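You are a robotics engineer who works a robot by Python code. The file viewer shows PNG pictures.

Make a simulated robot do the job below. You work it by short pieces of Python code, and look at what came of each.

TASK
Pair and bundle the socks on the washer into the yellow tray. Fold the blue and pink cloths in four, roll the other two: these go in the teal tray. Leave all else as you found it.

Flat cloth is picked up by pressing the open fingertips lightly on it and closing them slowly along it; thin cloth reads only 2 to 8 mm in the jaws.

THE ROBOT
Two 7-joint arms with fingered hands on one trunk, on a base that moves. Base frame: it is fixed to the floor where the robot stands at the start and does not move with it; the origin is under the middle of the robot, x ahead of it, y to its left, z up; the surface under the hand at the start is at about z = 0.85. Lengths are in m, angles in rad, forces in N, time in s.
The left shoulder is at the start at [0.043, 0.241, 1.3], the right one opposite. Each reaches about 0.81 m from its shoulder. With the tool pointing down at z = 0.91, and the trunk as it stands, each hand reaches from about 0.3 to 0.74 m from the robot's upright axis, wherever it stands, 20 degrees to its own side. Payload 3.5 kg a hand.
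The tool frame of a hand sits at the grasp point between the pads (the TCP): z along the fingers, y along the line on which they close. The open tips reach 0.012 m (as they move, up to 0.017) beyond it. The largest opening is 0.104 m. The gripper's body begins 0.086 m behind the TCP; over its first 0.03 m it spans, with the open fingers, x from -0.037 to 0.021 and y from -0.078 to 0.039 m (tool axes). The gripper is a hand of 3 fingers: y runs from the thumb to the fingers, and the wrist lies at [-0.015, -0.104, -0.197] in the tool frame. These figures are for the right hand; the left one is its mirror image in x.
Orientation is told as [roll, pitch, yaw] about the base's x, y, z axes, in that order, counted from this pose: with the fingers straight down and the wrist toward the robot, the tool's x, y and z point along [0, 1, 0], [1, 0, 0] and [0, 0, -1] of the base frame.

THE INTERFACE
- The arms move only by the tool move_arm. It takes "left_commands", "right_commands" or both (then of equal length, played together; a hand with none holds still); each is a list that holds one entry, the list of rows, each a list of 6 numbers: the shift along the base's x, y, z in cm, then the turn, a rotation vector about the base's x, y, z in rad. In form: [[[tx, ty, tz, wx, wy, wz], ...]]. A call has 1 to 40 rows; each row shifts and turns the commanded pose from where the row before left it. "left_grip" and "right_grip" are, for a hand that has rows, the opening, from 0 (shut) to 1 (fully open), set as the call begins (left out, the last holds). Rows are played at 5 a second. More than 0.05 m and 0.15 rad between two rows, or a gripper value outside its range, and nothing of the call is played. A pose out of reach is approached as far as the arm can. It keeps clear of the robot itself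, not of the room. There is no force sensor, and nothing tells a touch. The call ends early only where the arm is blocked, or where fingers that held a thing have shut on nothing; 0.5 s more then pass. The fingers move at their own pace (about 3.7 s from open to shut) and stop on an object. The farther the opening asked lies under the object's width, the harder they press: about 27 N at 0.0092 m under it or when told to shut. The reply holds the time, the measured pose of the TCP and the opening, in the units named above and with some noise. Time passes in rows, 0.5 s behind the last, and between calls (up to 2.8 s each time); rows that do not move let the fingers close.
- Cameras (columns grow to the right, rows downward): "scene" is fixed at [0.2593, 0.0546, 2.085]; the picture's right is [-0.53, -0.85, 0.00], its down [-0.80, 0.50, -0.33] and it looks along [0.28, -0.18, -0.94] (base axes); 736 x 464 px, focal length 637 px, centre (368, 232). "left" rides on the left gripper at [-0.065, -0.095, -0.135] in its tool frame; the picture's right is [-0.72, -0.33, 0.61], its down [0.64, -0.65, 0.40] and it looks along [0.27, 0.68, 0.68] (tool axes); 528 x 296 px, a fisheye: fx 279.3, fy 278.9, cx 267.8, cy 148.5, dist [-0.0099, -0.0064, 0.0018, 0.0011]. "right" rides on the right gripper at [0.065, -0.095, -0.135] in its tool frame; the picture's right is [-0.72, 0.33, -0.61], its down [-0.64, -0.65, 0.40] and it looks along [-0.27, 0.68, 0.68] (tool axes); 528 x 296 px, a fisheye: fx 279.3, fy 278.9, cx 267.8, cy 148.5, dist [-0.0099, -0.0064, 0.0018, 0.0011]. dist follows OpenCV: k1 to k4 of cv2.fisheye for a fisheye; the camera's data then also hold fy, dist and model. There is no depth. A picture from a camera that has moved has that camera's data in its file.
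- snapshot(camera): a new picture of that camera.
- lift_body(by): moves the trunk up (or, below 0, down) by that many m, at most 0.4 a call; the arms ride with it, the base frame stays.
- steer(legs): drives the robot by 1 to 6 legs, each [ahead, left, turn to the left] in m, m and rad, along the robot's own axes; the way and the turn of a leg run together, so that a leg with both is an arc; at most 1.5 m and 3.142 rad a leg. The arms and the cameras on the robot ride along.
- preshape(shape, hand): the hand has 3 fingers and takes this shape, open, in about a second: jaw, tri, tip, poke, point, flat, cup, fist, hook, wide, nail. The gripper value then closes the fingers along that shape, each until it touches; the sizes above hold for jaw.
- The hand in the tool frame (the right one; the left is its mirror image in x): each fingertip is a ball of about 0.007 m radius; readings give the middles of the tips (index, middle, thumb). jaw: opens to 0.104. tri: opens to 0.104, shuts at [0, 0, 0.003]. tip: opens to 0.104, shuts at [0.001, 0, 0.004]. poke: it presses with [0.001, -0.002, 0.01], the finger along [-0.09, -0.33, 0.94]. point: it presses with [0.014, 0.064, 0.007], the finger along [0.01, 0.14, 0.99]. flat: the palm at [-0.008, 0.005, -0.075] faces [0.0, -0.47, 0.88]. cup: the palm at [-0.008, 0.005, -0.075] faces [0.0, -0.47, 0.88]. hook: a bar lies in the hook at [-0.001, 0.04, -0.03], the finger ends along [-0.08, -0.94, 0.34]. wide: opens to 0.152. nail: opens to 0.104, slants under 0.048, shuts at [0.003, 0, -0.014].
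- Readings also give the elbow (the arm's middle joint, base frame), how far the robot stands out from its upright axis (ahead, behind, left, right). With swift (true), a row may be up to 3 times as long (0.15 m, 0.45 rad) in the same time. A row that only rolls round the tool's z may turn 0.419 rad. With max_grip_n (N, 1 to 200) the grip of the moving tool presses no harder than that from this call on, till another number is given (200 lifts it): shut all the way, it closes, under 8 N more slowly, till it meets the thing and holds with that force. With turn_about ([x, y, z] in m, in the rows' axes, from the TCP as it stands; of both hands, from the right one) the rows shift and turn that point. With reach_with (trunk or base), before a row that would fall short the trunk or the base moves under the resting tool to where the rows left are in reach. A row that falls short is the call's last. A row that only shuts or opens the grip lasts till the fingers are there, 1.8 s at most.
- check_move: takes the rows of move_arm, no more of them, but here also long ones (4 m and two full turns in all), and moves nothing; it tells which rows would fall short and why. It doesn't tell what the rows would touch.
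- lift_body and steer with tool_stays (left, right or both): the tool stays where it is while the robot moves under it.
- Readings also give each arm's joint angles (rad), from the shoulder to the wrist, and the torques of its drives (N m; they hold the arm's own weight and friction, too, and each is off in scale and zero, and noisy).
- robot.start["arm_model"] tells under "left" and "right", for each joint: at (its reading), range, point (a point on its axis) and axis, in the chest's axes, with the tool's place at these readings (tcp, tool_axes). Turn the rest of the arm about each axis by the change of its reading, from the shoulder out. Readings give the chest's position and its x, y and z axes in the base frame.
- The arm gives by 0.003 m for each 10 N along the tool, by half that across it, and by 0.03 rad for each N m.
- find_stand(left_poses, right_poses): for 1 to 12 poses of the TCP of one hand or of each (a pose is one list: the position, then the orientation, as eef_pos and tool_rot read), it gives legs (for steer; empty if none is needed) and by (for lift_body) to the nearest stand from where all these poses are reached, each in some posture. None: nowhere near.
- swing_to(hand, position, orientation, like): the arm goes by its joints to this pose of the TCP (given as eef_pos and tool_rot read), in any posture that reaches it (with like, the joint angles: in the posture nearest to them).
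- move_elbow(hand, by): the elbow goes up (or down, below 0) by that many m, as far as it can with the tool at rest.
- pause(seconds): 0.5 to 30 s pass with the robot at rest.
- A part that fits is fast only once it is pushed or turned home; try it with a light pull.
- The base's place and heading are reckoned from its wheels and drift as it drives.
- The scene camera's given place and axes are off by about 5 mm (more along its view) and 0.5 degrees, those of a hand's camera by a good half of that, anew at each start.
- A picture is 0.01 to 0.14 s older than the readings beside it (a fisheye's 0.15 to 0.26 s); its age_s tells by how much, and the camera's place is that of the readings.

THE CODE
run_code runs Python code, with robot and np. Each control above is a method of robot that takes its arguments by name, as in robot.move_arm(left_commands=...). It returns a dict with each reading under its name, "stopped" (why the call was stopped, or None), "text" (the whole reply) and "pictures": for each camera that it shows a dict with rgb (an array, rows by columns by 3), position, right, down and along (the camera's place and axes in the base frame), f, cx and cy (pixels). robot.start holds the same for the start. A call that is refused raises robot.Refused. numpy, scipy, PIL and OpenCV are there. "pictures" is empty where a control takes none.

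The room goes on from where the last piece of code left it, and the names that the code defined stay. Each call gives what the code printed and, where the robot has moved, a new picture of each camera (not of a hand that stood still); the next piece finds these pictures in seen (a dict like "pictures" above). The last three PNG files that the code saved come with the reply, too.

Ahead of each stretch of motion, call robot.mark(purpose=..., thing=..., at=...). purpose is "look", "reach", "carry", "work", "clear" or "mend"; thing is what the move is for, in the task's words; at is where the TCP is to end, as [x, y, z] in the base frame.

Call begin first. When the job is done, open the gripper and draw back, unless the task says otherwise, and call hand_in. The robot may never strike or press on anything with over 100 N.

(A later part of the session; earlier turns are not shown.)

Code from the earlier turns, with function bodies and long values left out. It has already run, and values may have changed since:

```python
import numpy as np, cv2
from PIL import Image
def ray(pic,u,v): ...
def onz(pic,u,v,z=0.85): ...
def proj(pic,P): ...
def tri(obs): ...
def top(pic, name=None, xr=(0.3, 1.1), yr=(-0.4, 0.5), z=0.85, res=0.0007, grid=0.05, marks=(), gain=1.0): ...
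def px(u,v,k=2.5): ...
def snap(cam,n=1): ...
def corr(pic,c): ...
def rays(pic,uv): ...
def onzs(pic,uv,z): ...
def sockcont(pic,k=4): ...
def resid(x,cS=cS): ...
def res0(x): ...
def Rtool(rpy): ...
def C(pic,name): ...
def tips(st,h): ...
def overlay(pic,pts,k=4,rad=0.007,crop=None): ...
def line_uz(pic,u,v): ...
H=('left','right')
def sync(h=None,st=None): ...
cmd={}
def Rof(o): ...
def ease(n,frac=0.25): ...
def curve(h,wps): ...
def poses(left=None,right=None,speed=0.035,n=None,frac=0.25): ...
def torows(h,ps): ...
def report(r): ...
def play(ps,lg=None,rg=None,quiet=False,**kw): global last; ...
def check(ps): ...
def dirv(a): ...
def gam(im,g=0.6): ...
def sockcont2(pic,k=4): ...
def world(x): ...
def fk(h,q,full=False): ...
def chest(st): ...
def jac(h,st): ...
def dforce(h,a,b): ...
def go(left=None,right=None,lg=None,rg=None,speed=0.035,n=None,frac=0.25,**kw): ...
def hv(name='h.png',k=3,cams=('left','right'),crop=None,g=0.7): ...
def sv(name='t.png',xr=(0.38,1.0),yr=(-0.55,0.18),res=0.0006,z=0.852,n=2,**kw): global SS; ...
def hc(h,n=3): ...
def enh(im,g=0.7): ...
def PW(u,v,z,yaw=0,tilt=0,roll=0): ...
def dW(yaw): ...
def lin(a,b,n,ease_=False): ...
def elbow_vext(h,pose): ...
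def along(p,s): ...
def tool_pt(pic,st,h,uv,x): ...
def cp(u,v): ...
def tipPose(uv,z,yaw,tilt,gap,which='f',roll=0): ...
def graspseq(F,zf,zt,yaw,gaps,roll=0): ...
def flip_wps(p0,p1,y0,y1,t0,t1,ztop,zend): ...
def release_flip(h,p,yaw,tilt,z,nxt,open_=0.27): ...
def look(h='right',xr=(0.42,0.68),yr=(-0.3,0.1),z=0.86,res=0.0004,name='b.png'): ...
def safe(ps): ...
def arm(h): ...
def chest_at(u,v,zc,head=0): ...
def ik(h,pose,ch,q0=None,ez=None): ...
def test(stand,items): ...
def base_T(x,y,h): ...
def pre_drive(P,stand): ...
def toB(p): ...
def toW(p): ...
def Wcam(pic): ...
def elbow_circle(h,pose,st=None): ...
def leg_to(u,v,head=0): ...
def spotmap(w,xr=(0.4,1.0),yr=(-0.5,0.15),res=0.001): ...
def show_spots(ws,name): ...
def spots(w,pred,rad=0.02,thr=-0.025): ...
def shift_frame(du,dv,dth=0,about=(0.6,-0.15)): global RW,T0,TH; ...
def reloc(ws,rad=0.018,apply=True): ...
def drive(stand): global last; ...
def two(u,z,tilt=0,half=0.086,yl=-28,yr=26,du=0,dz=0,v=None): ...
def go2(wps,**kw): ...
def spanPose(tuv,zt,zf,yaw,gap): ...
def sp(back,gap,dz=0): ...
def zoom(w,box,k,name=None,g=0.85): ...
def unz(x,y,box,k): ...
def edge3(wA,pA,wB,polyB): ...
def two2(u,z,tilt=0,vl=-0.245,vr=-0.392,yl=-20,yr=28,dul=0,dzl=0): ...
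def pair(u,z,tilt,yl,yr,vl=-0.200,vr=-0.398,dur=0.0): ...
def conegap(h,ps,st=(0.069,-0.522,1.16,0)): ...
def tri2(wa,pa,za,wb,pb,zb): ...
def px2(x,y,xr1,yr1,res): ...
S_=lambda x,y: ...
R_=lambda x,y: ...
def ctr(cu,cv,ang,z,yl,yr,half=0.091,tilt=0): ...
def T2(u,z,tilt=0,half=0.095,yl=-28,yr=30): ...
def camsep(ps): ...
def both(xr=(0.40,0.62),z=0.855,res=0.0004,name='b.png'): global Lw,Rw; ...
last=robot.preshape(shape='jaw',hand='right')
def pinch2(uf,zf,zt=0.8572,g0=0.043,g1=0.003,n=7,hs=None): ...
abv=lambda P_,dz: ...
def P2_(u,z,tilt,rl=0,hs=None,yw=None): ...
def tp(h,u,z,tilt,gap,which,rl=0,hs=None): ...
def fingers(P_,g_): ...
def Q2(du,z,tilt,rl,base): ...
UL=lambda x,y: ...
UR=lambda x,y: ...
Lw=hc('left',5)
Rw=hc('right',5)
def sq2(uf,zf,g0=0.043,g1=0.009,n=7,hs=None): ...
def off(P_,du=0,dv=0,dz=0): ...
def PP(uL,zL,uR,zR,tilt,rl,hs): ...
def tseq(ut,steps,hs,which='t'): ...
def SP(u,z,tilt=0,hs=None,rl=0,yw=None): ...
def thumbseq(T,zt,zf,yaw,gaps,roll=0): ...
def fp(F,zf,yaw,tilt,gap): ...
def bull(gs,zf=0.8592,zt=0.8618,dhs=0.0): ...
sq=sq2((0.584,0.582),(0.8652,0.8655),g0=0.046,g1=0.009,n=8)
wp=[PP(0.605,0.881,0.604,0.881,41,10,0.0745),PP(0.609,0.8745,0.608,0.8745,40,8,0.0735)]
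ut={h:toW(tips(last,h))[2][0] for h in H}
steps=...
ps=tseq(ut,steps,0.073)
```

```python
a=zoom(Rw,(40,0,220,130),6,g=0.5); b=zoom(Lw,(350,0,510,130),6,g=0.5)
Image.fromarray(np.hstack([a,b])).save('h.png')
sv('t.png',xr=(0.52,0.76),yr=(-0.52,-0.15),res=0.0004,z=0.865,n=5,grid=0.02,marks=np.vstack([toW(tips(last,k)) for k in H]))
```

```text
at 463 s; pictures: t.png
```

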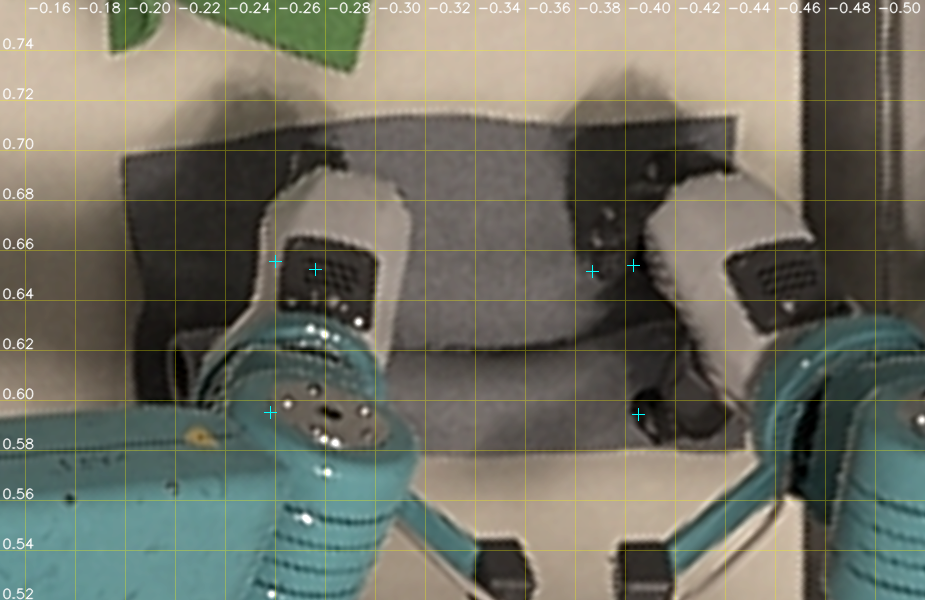

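```python
Image.fromarray(np.hstack([a,b])).save('z1.png')
```

```text
at 463 s; pictures: none, as the robot has not moved
```

```python
print(type(a),getattr(a,'shape',None),getattr(b,'shape',None))
im=np.hstack([a,b]); print(im.shape,im.dtype)
Image.fromarray(cv2.resize(im,None,fx=0.75,fy=0.75)).save('h.png')
```

```text
<class 'numpy.ndarray'> (780, 1080, 3) (780, 960, 3)
(780, 2040, 3) uint8
at 463 s; pictures: h.png
```

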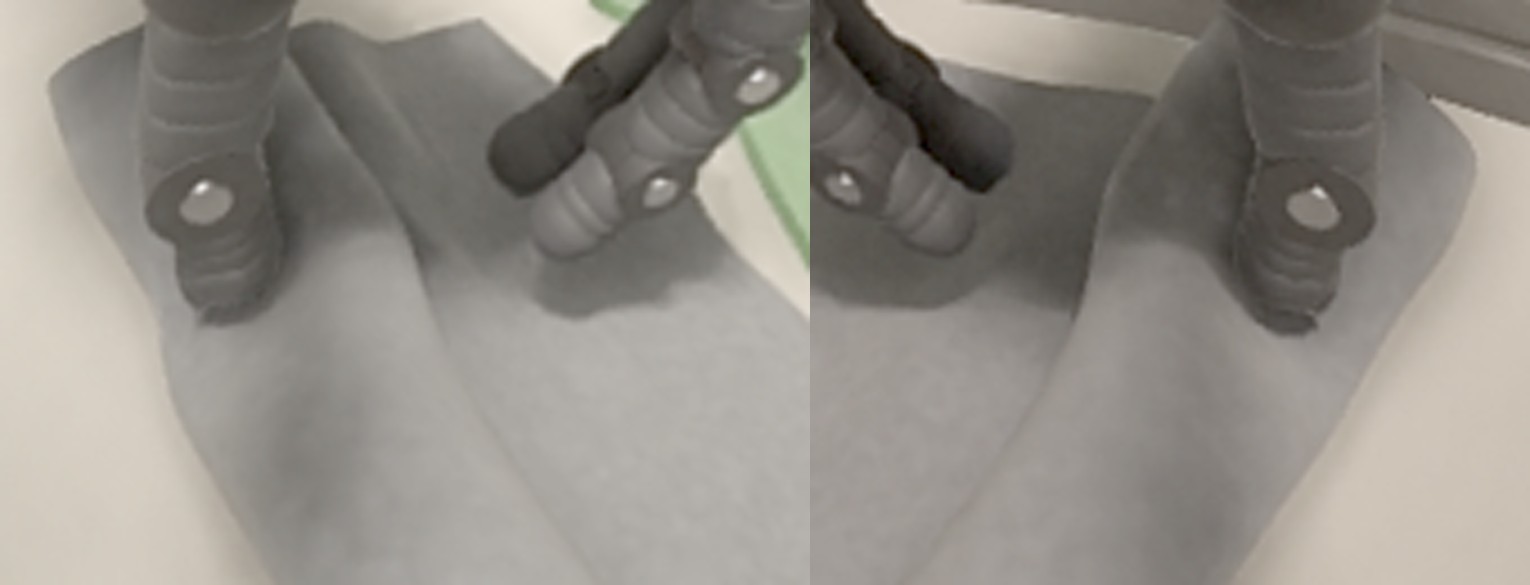

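```python
vc=-0.334; HS=0.069
sq=sq2((0.614,0.617),(0.8655,0.8658),g0=0.043,g1=0.010,n=7)
robot.mark(purpose='reach',thing='grey cloth',at=list(map(float,sq['left'][0][0])))
psL=poses([off(cmd['left'],0.002,0,0.020),abv(sq['left'][0],0.034),sq['left'][0]],None,n=9)['left']
psR=lin(cmd['right'],off(cmd['right'],0,0,-0.003),2)+[off(cmd['right'],0,0,-0.003)]*(len(psL)-2)
ps={'left':psL,'right':psR}; print(camsep(ps))
play(safe(ps))
for h in H: print(h,toW(tips(last,h)))
both((0.52,0.72),z=0.87); hv('h.png',k=2)
```

```text
0.052092573112960075
t 465.5 stopped None
  l [ 0.6241 -0.1126  0.8663] W [ 0.5855 -0.2597] err mm [-0.3 -0.7  1.5] rot [-0.002 -0.001 -0.004] gap 0.043 tipz [0.8664 0.8668 0.8593] tq [12.27, 0.29, 4.71, -0.2, -0.24, -0.14, -0.01]
  r [ 0.6933 -0.2391  0.8762] W [ 0.6242 -0.3986] err mm [-0.1 -0.5  0.2] rot [-0.001  0.001 -0.   ] gap 0.0431 tipz [0.8747 0.8748 0.8704] tq [12.64, 0.09, 5.92, -0.69, -0.5, -0.01, 0.0]
  rows 9 wall 8 s
left [[ 0.6132 -0.2713  0.8664]
 [ 0.6165 -0.2555  0.8668]
 [ 0.5564 -0.2533  0.8593]]
right [[ 0.6511 -0.3868  0.8747]
 [ 0.6538 -0.4031  0.8748]
 [ 0.5942 -0.4048  0.8704]]
at 466 s; pictures: scene, left, b.png, h.png
```

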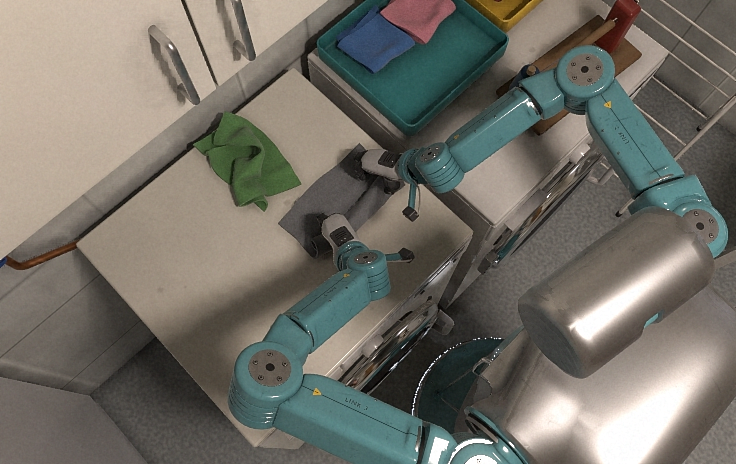

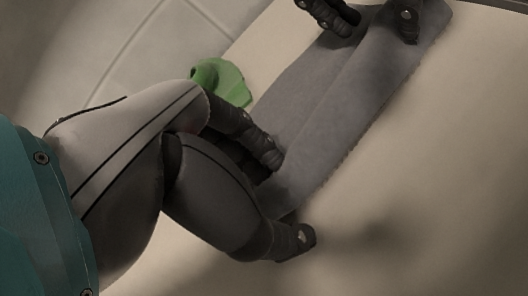

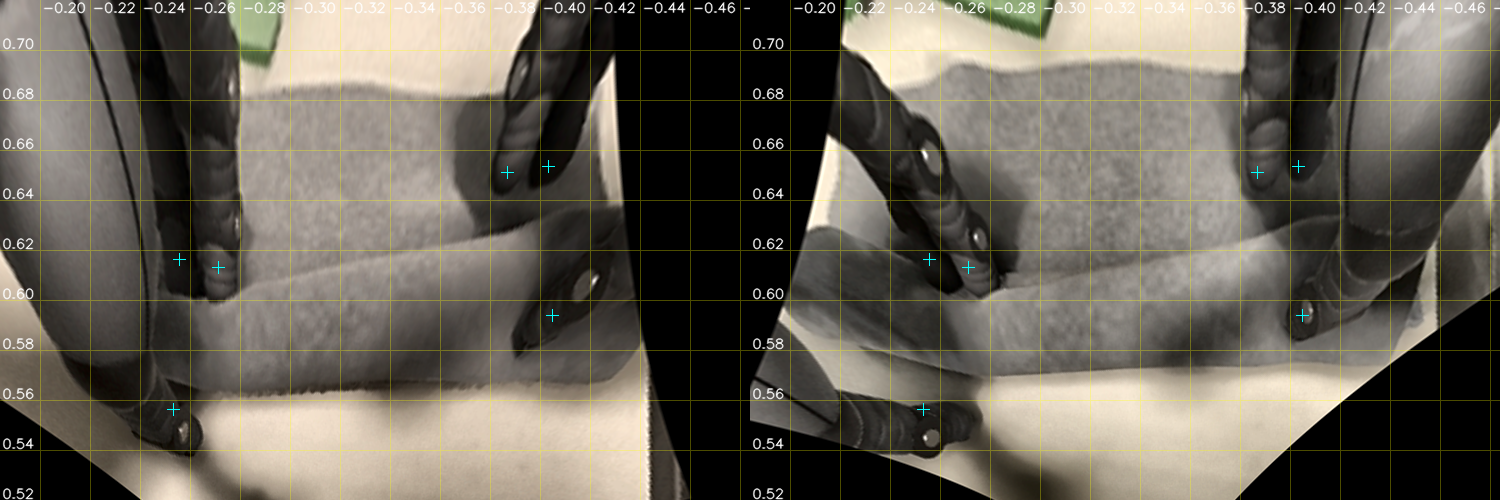

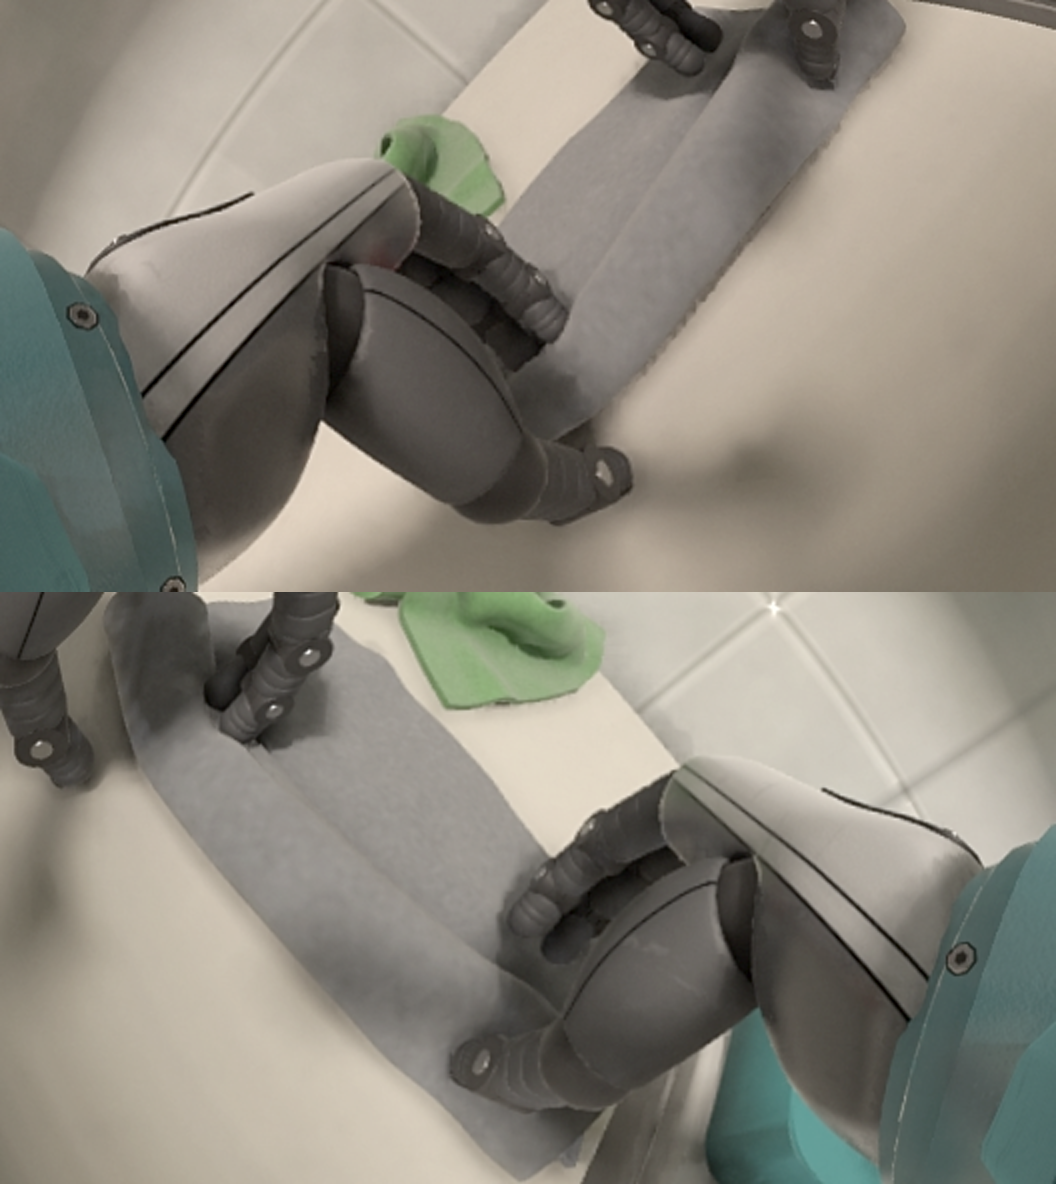

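```python
sq=sq2((0.614,0.613),(0.8655,0.8658),g0=0.043,g1=0.010,n=7)
robot.mark(purpose='reach',thing='grey cloth',at=list(map(float,sq['right'][0][0])))
ps=poses(None,[off(cmd['right'],0.002,0,0.022),abv(sq['right'][0],0.034),sq['right'][0]],n=9)
play(safe(ps))
for h in H: print(h,toW(tips(last,h)))
both((0.52,0.72),z=0.87); hv('h.png',k=2)
```

```text
t 467.9 stopped None
  l [ 0.624  -0.1126  0.866 ] W [ 0.5854 -0.2597] err mm [-0.4 -0.7  1.2] rot [-0.002  0.001 -0.002] gap 0.0444 tipz [0.8671 0.8664 0.8587] tq [11.67, -0.15, 5.04, -0.13, -0.14, -0.05, 0.01]
  r [ 0.6581 -0.2584  0.8672] W [ 0.5855 -0.4094] err mm [ 0.7 -0.3  2.2] rot [ 0.004 -0.009 -0.   ] gap 0.0431 tipz [0.8678 0.8679 0.8592] tq [9.68, 0.0, 4.34, 0.24, -0.09, -0.12, 0.02]
  rows 9 wall 11 s
left [[ 0.6132 -0.2716  0.8671]
 [ 0.6164 -0.2554  0.8664]
 [ 0.5579 -0.2538  0.8587]]
right [[ 0.6125 -0.3976  0.8678]
 [ 0.6151 -0.4139  0.8679]
 [ 0.556  -0.4156  0.8592]]
at 468 s; pictures: scene, right, b.png, h.png
```

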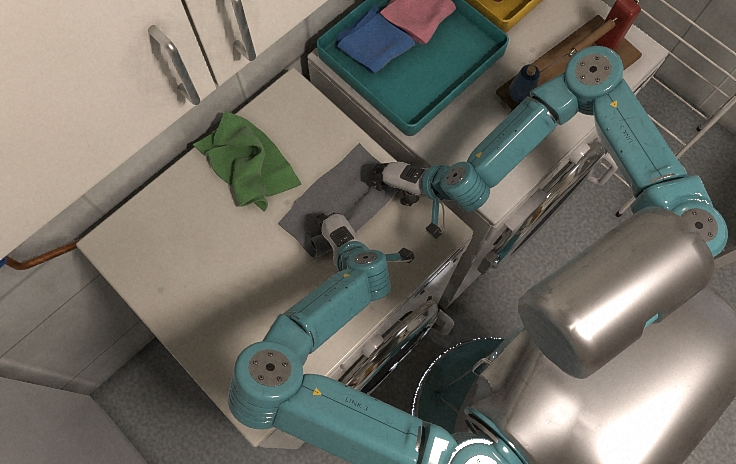

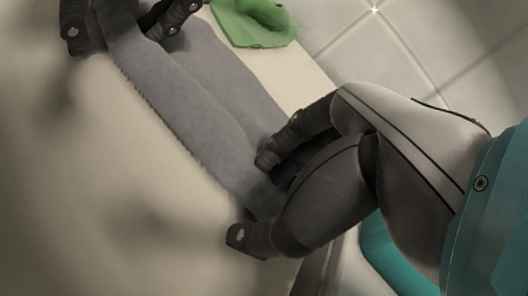

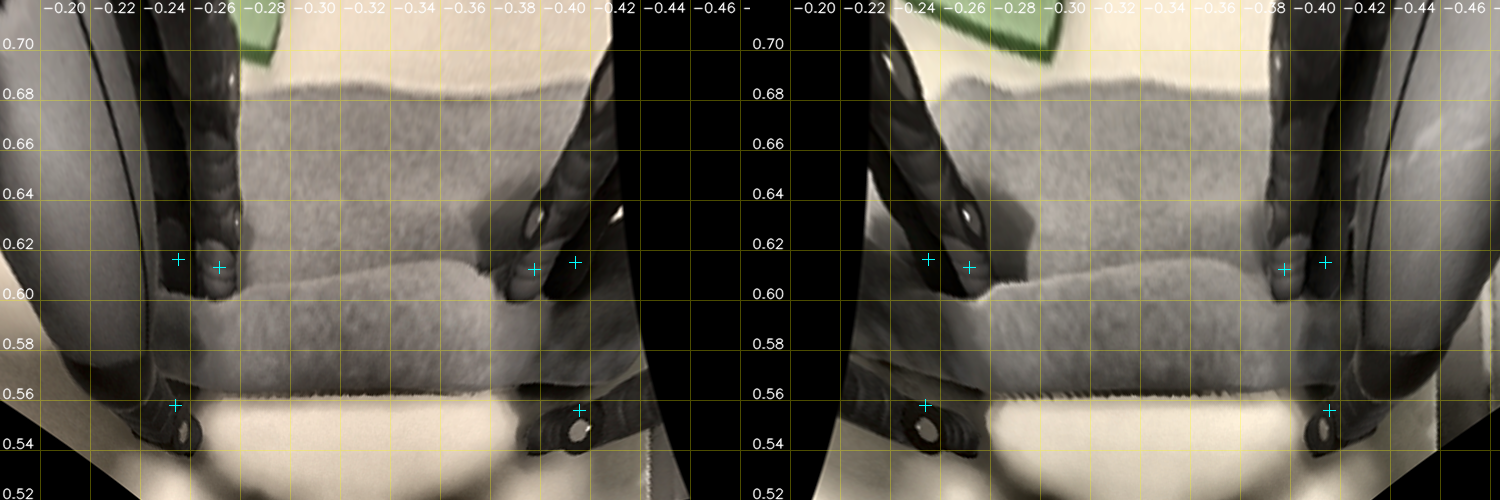

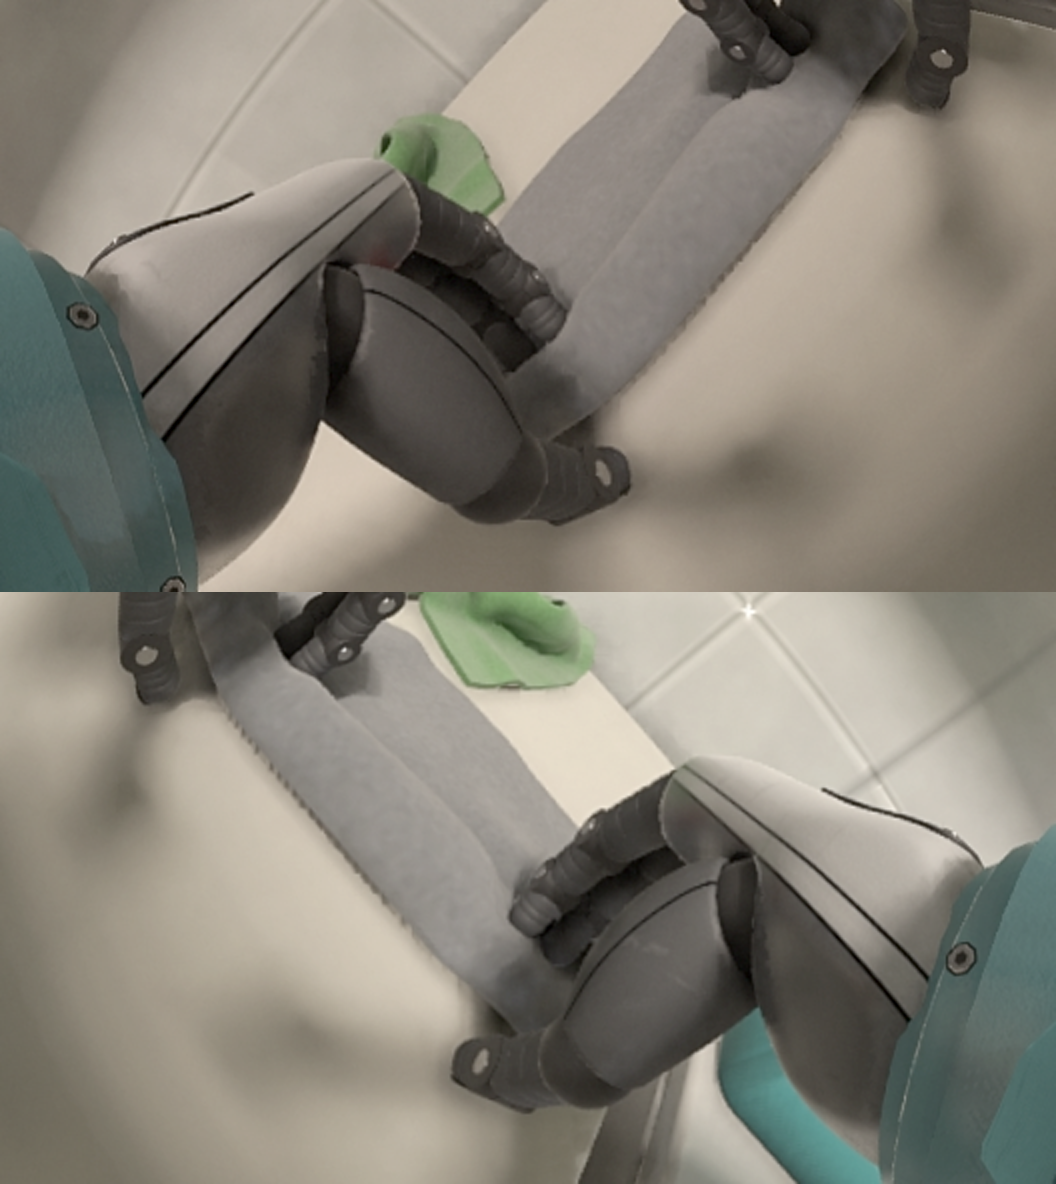

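```python
robot.mark(purpose='work',thing='grey cloth',at=list(map(float,sq['right'][-1][0])))
ps={h:sq[h]+[sq[h][-1]]*2 for h in H}; print(camsep(ps))
play(safe(ps),lg=0,rg=0,max_grip_n=10)
for h in H: print(h,toW(tips(last,h)),last[h+'_fingertips'])
both((0.52,0.70),z=0.87,name='t.png')
vc=-0.331
wp=[PP(0.586,0.874,0.585,0.874,-3,1,0.071),PP(0.574,0.882,0.573,0.882,10,5,0.072),PP(0.583,0.889,0.582,0.889,25,9,0.074),PP(0.597,0.887,0.596,0.887,38,11,0.075)]
ps=poses([w[0] for w in wp],[w[1] for w in wp],n=10); print(camsep(ps),len(ps['left']))
assert camsep(ps)>0.04
play(safe(ps))
for h in H: print(h,toW(tips(last,h)),last[h+'_fingertips'])
both((0.52,0.72),z=0.875); hv('h.png',k=2)
```

```text
0.06967676980736992
t 471.7 stopped None
  l [ 0.6392 -0.1126  0.8668] W [ 0.6002 -0.2631] err mm [-1.4 -1.1  2.2] rot [-0.     0.004 -0.003] gap 0.0097 tipz [0.8657 0.8666 0.8606] tq [10.3, 0.16, 3.92, -0.2, -0.17, -0.42, 0.03]
  r [ 0.6714 -0.2515  0.8679] W [ 0.6    -0.4057] err mm [-0.7 -0.3  3. ] rot [ 0.005 -0.     0.007] gap 0.0053 tipz [0.8672 0.8674 0.8623] tq [9.49, 0.99, 4.11, -0.35, -0.11, -0.28, -0.02]
  rows 9 wall 28 s
left [[ 0.6075 -0.2694  0.8657]
 [ 0.6133 -0.2552  0.8666]
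 [ 0.59   -0.2604  0.8606]] [[-0.0046, 0.0076, 0.0039], [0.0105, 0.0104, 0.004], [0.0005, -0.012, 0.0022]]
right [[ 0.609  -0.3975  0.8672]
 [ 0.6126 -0.4139  0.8674]
 [ 0.5929 -0.4066  0.8623]] [[0.0061, 0.0096, 0.0044], [-0.0107, 0.0097, 0.0041], [0.0006, -0.0087, 0.0027]]
0.0634575718660515 10
t 474.2 stopped None
  l [ 0.6344 -0.1071  0.8879] W [ 0.5967 -0.2567] err mm [-0.1 -0.7  0.9] rot [-0.002  0.002 -0.002] gap 0.0078 tipz [0.8821 0.8776 0.8935] tq [15.54, 0.46, 5.21, -1.91, -0.16, -0.19, -0.07]
  r [ 0.6674 -0.2531  0.8872] W [ 0.5958 -0.4063] err mm [-0.1 -0.4  0.2] rot [-0.     0.004  0.001] gap 0.0046 tipz [0.8814 0.8772 0.8904] tq [14.71, 0.61, 5.24, -1.05, -0.09, -0.28, -0.11]
  rows 10 wall 18 s
left [[ 0.6001 -0.263   0.8821]
 [ 0.6015 -0.2467  0.8776]
 [ 0.5862 -0.2543  0.8935]] [[-0.005, 0.0072, 0.0027], [0.0118, 0.0084, 0.0043], [0.0005, -0.012, 0.0022]]
right [[ 0.5984 -0.399   0.8814]
 [ 0.6017 -0.415   0.8772]
 [ 0.5857 -0.408   0.8904]] [[0.0061, 0.0068, 0.0033], [-0.0106, 0.0093, 0.0034], [-0.0002, -0.01, 0.0038]]
at 474 s; pictures: scene, right, left, t.png, b.png, h.png
```

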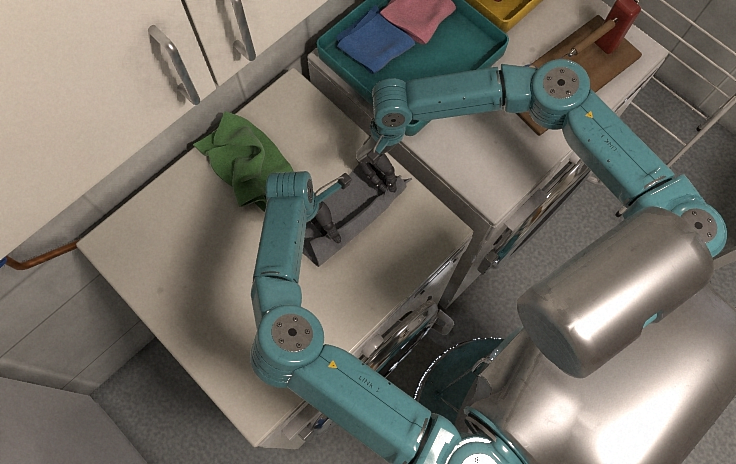

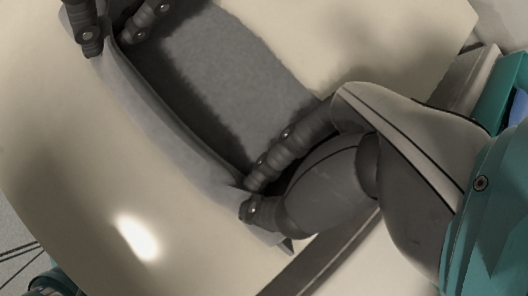

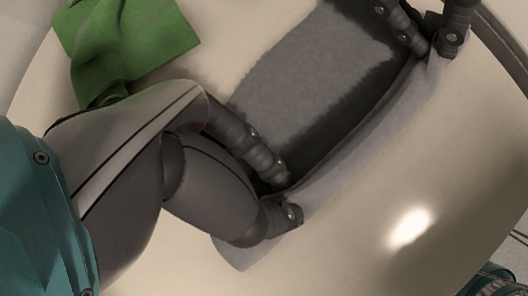

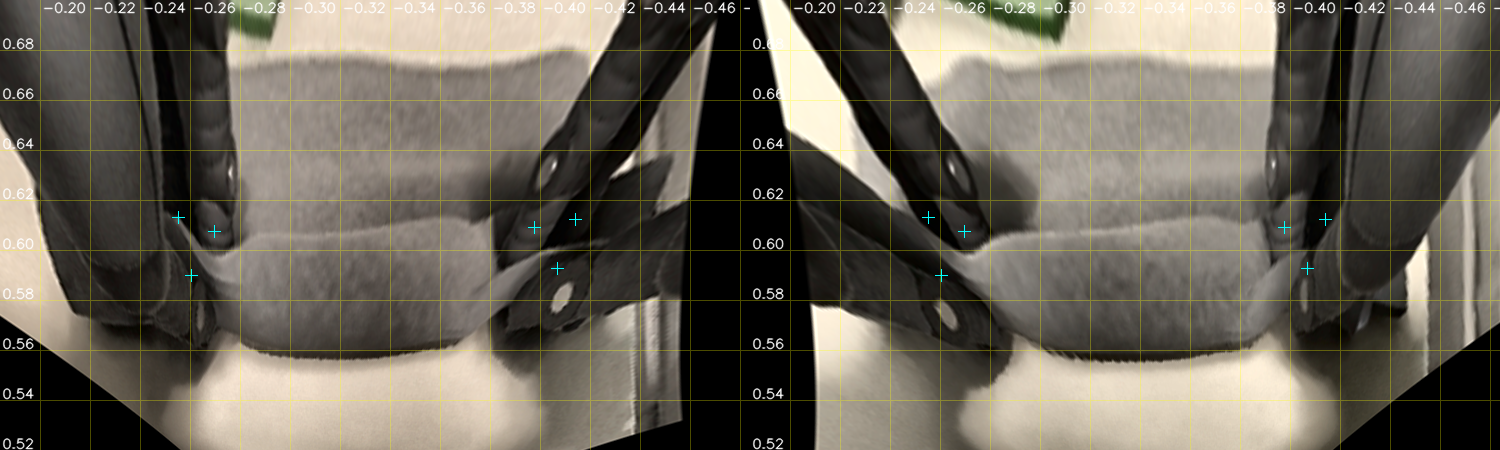

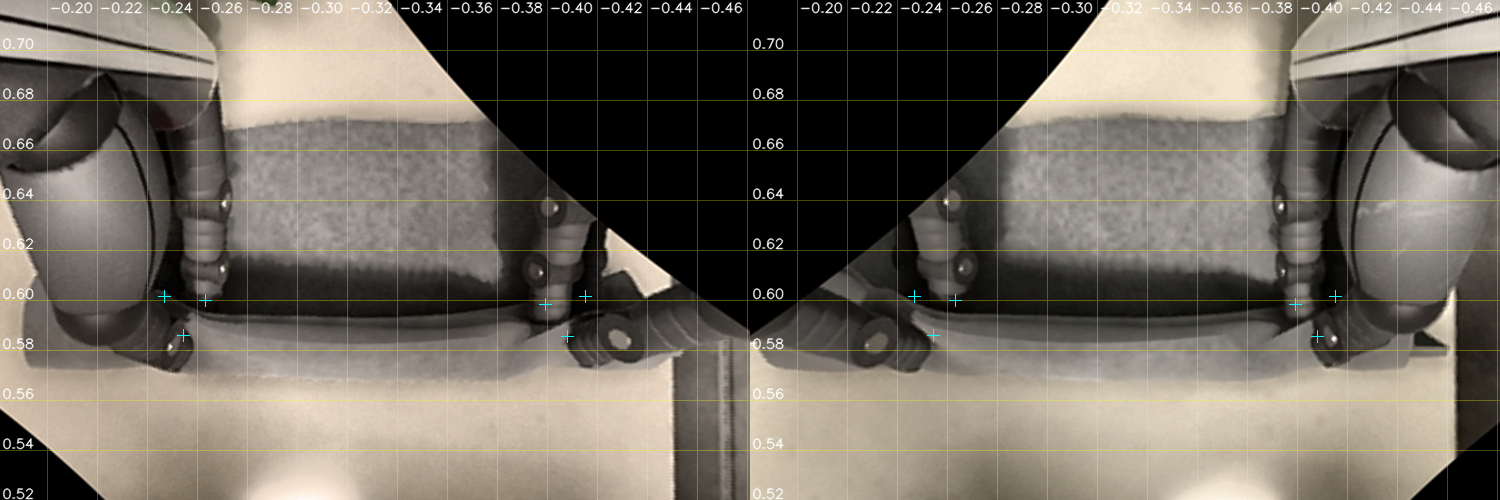

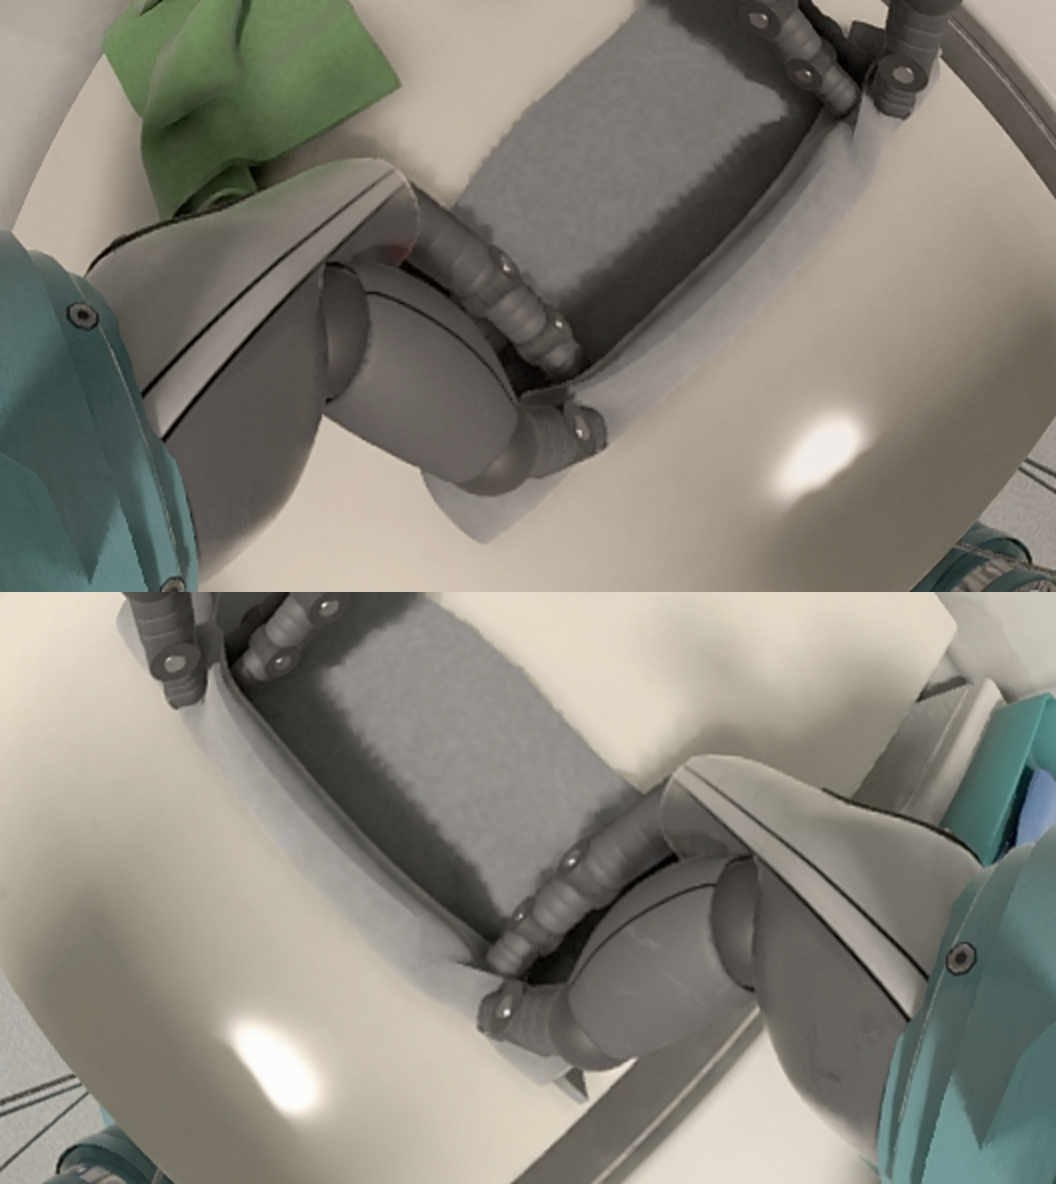

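```python
wp=[PP(0.607,0.882,0.606,0.882,41,10,0.0745),PP(0.612,0.8745,0.611,0.8745,39,8,0.0735)]
ps=poses([w[0] for w in wp],[w[1] for w in wp],n=4); print(camsep(ps),len(ps['left']))
play(safe(ps))
ut={h:toW(tips(last,h))[2][0] for h in H}; print(ut,{h:toW(tips(last,h)) for h in H})
both((0.52,0.72),z=0.875,name='t.png')
steps=[(0.0,0.877,31,0.007,7),(-0.001,0.874,23,0.011,6),(-0.001,0.8715,15,0.016,5),(-0.001,0.870,7,0.021,4),(-0.001,0.870,0,0.027,3),(-0.001,0.870,-5,0.032,2),(-0.001,0.870,-8,0.038,1),(-0.001,0.870,-9,0.043,0)]
ps=tseq(ut,steps,0.073)
for h in H: print([fingers(p,s[3]).round(3).tolist() for p,s in zip(ps[h],steps)])
print(camsep(ps))
play(safe(ps),lg=0.415,rg=0.415,max_grip_n=20)
for h in H: print(h,toW(tips(last,h)))
both((0.52,0.72),z=0.87)
sv('h.png',xr=(0.52,0.76),yr=(-0.52,-0.15),res=0.0004,z=0.865,n=5,grid=0.02,marks=np.vstack([toW(tips(last,k)) for k in H]))
```

```text
0.05119234813780207 4
t 475.5 stopped None
  l [ 0.6485 -0.1046  0.8755] W [ 0.611  -0.2574] err mm [-1.  -0.2  1. ] rot [0.003 0.003 0.002] gap 0.0078 tipz [0.8694 0.8669 0.8813] tq [16.63, 0.77, 4.72, -1.69, -0.18, -0.12, -0.02]
  r [ 0.6818 -0.2484  0.875 ] W [ 0.6109 -0.405 ] err mm [-0.  -0.6  0.5] rot [ 0.002  0.001 -0.004] gap 0.0046 tipz [0.8689 0.8654 0.8784] tq [15.04, 1.09, 4.29, -0.84, -0.19, -0.05, -0.03]
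  rows 4 wall 8 s
{'left': np.float64(0.6005735215175074), 'right': np.float64(0.6008477143246398)} {'left': array([[ 0.6142, -0.2635,  0.8694],
       [ 0.6162, -0.2482,  0.8669],
       [ 0.6006, -0.2551,  0.8813]]), 'right': array([[ 0.6132, -0.3979,  0.8689],
       [ 0.617 , -0.414 ,  0.8654],
       [ 0.6008, -0.4068,  0.8784]])}
[[0.618, -0.262, 0.866], [0.622, -0.263, 0.864], [0.628, -0.264, 0.864], [0.634, -0.265, 0.866], [0.64, -0.267, 0.87], [0.644, -0.268, 0.874], [0.65, -0.269, 0.877], [0.655, -0.27, 0.879]]
[[0.618, -0.4, 0.866], [0.622, -0.399, 0.864], [0.628, -0.398, 0.864], [0.634, -0.397, 0.866], [0.64, -0.395, 0.87], [0.645, -0.394, 0.874], [0.65, -0.393, 0.877], [0.655, -0.392, 0.879]]
0.051790585591558684
t 477.6 stopped None
  l [ 0.6642 -0.1067  0.8791] W [ 0.6258 -0.263 ] err mm [-0.9  0.5  1.2] rot [-0.     0.002  0.004] gap 0.0438 tipz [0.8796 0.88   0.8723] tq [13.29, -0.12, 6.1, -1.3, -0.53, -0.08, 0.03]
  r [ 0.6957 -0.2384  0.8785] W [ 0.6267 -0.3984] err mm [-0.1 -0.2  0.6] rot [-0.     0.     0.002] gap 0.0445 tipz [0.8788 0.8789 0.8709] tq [12.71, -0.4, 6.0, -0.97, -0.47, -0.15, 0.08]
  rows 8 wall 10 s
left [[ 0.653  -0.2741  0.8796]
 [ 0.6567 -0.2582  0.88  ]
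 [ 0.5976 -0.2569  0.8723]]
right [[ 0.6539 -0.3862  0.8788]
 [ 0.6579 -0.4024  0.8789]
 [ 0.5978 -0.405   0.8709]]
at 478 s; pictures: scene, right, left, t.png, b.png, h.png
```

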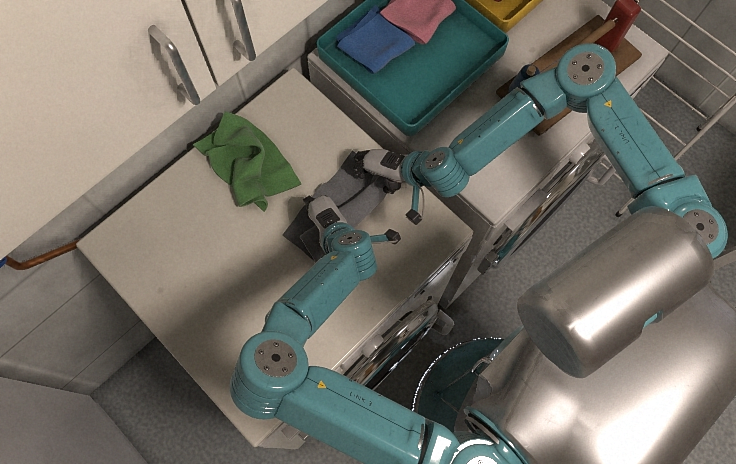

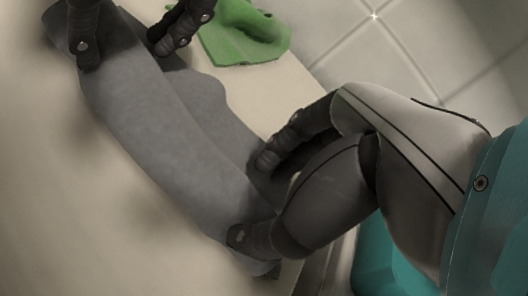

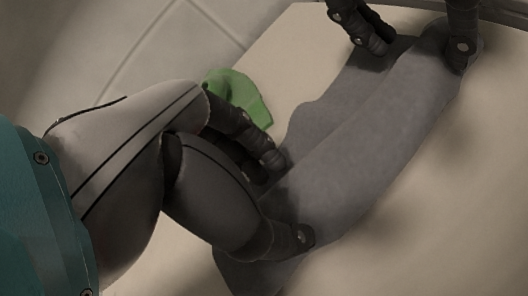

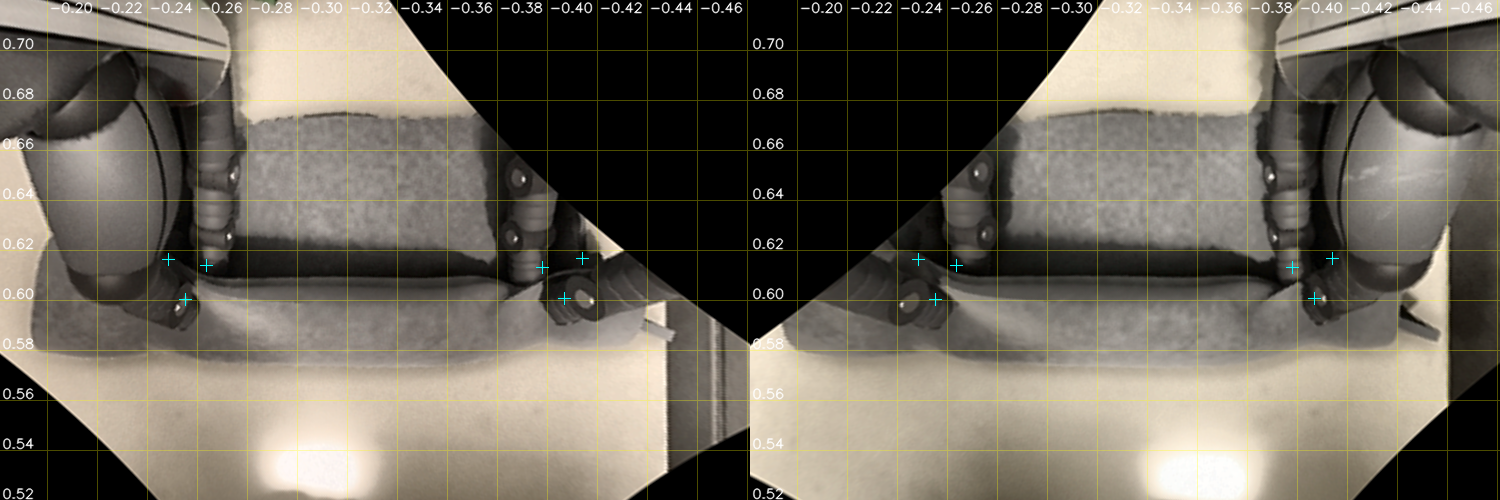

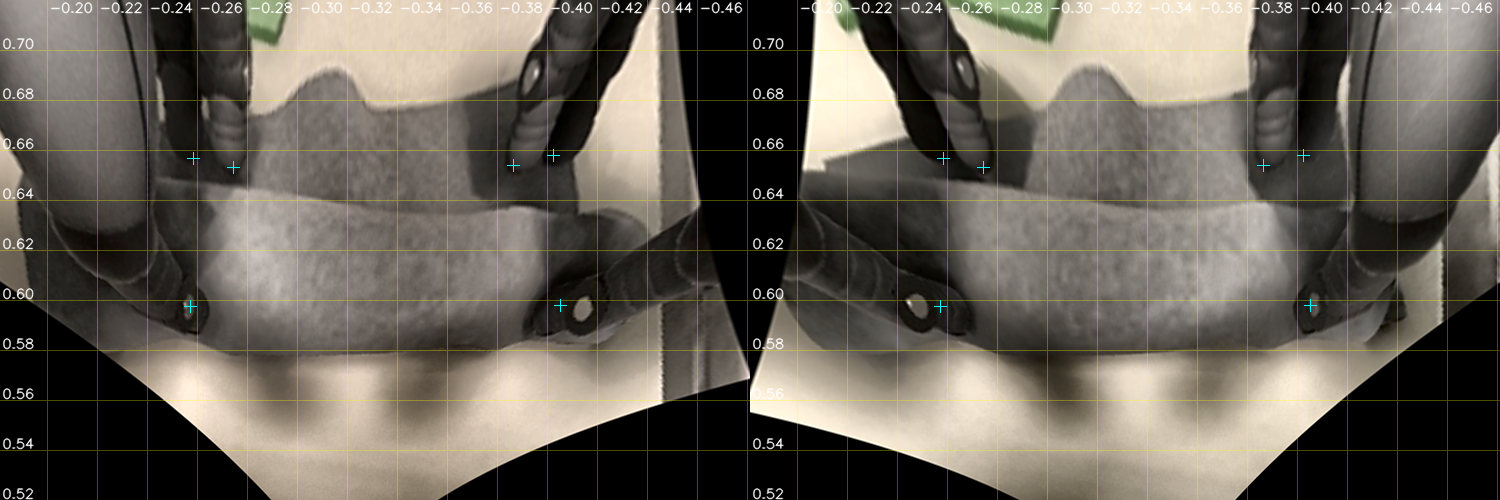

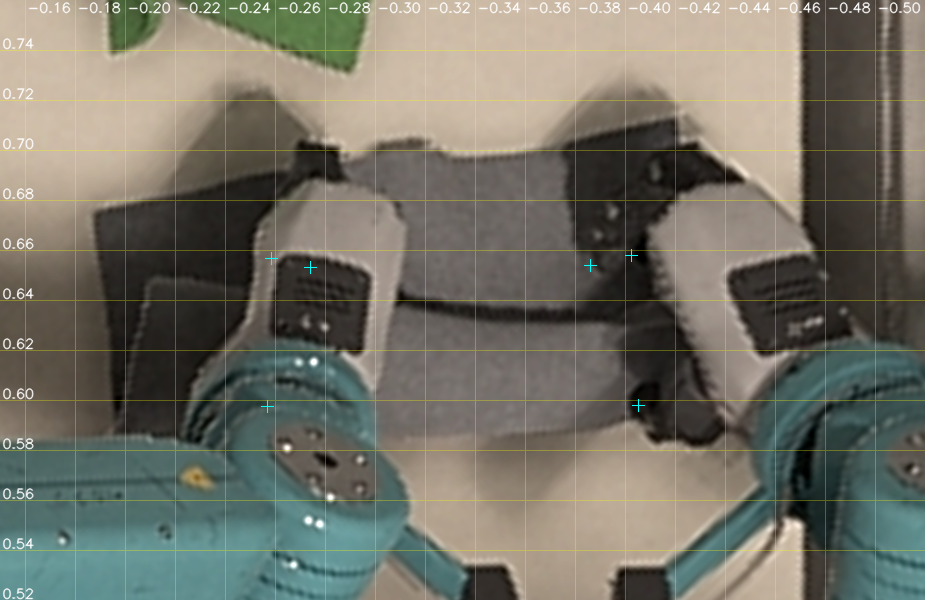

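```python
vc=-0.323; HS=0.070
sq=sq2((0.630,0.624),(0.8675,0.8675),g0=0.046,g1=0.012,n=7)
robot.mark(purpose='reach',thing='grey cloth',at=list(map(float,sq['right'][0][0])))
ps=poses(*[[off(cmd[h],0.004,0,0.026),abv(sq[h][0],0.042)] for h in H],n=6); print(camsep(ps))
play(safe(ps),lg=0.445,rg=0.445)
for h in H: print(h,toW(tips(last,h)))
both((0.52,0.72),z=0.87); hv('h.png',k=2)
sv('t.png',xr=(0.52,0.76),yr=(-0.52,-0.15),res=0.0004,z=0.87,n=5,grid=0.02,marks=np.vstack([toW(tips(last,k)) for k in H]))
```

```text
0.05473788528203519
t 479.1 stopped None
  l [ 0.635  -0.0966  0.9087] W [ 0.5997 -0.2466] err mm [-0.8 -0.   0.9] rot [-0.003 -0.002  0.003] gap 0.0462 tipz [0.91   0.9096 0.9003] tq [13.3, -0.19, 6.04, -1.31, -0.56, -0.08, 0.03]
  r [ 0.6654 -0.247   0.9084] W [ 0.5952 -0.4   ] err mm [ 0.8 -0.5  0.6] rot [ 0.001 -0.002  0.002] gap 0.0463 tipz [0.9097 0.9093 0.9004] tq [12.0, -0.44, 5.93, -1.06, -0.5, -0.08, -0.01]
  rows 6 wall 5 s
left [[ 0.6276 -0.2584  0.91  ]
 [ 0.6326 -0.2421  0.9096]
 [ 0.5712 -0.2399  0.9003]]
right [[ 0.6237 -0.3875  0.9097]
 [ 0.6267 -0.4047  0.9093]
 [ 0.5659 -0.4056  0.9004]]
at 479 s; pictures: scene, right, left, b.png, h.png, t.png
```

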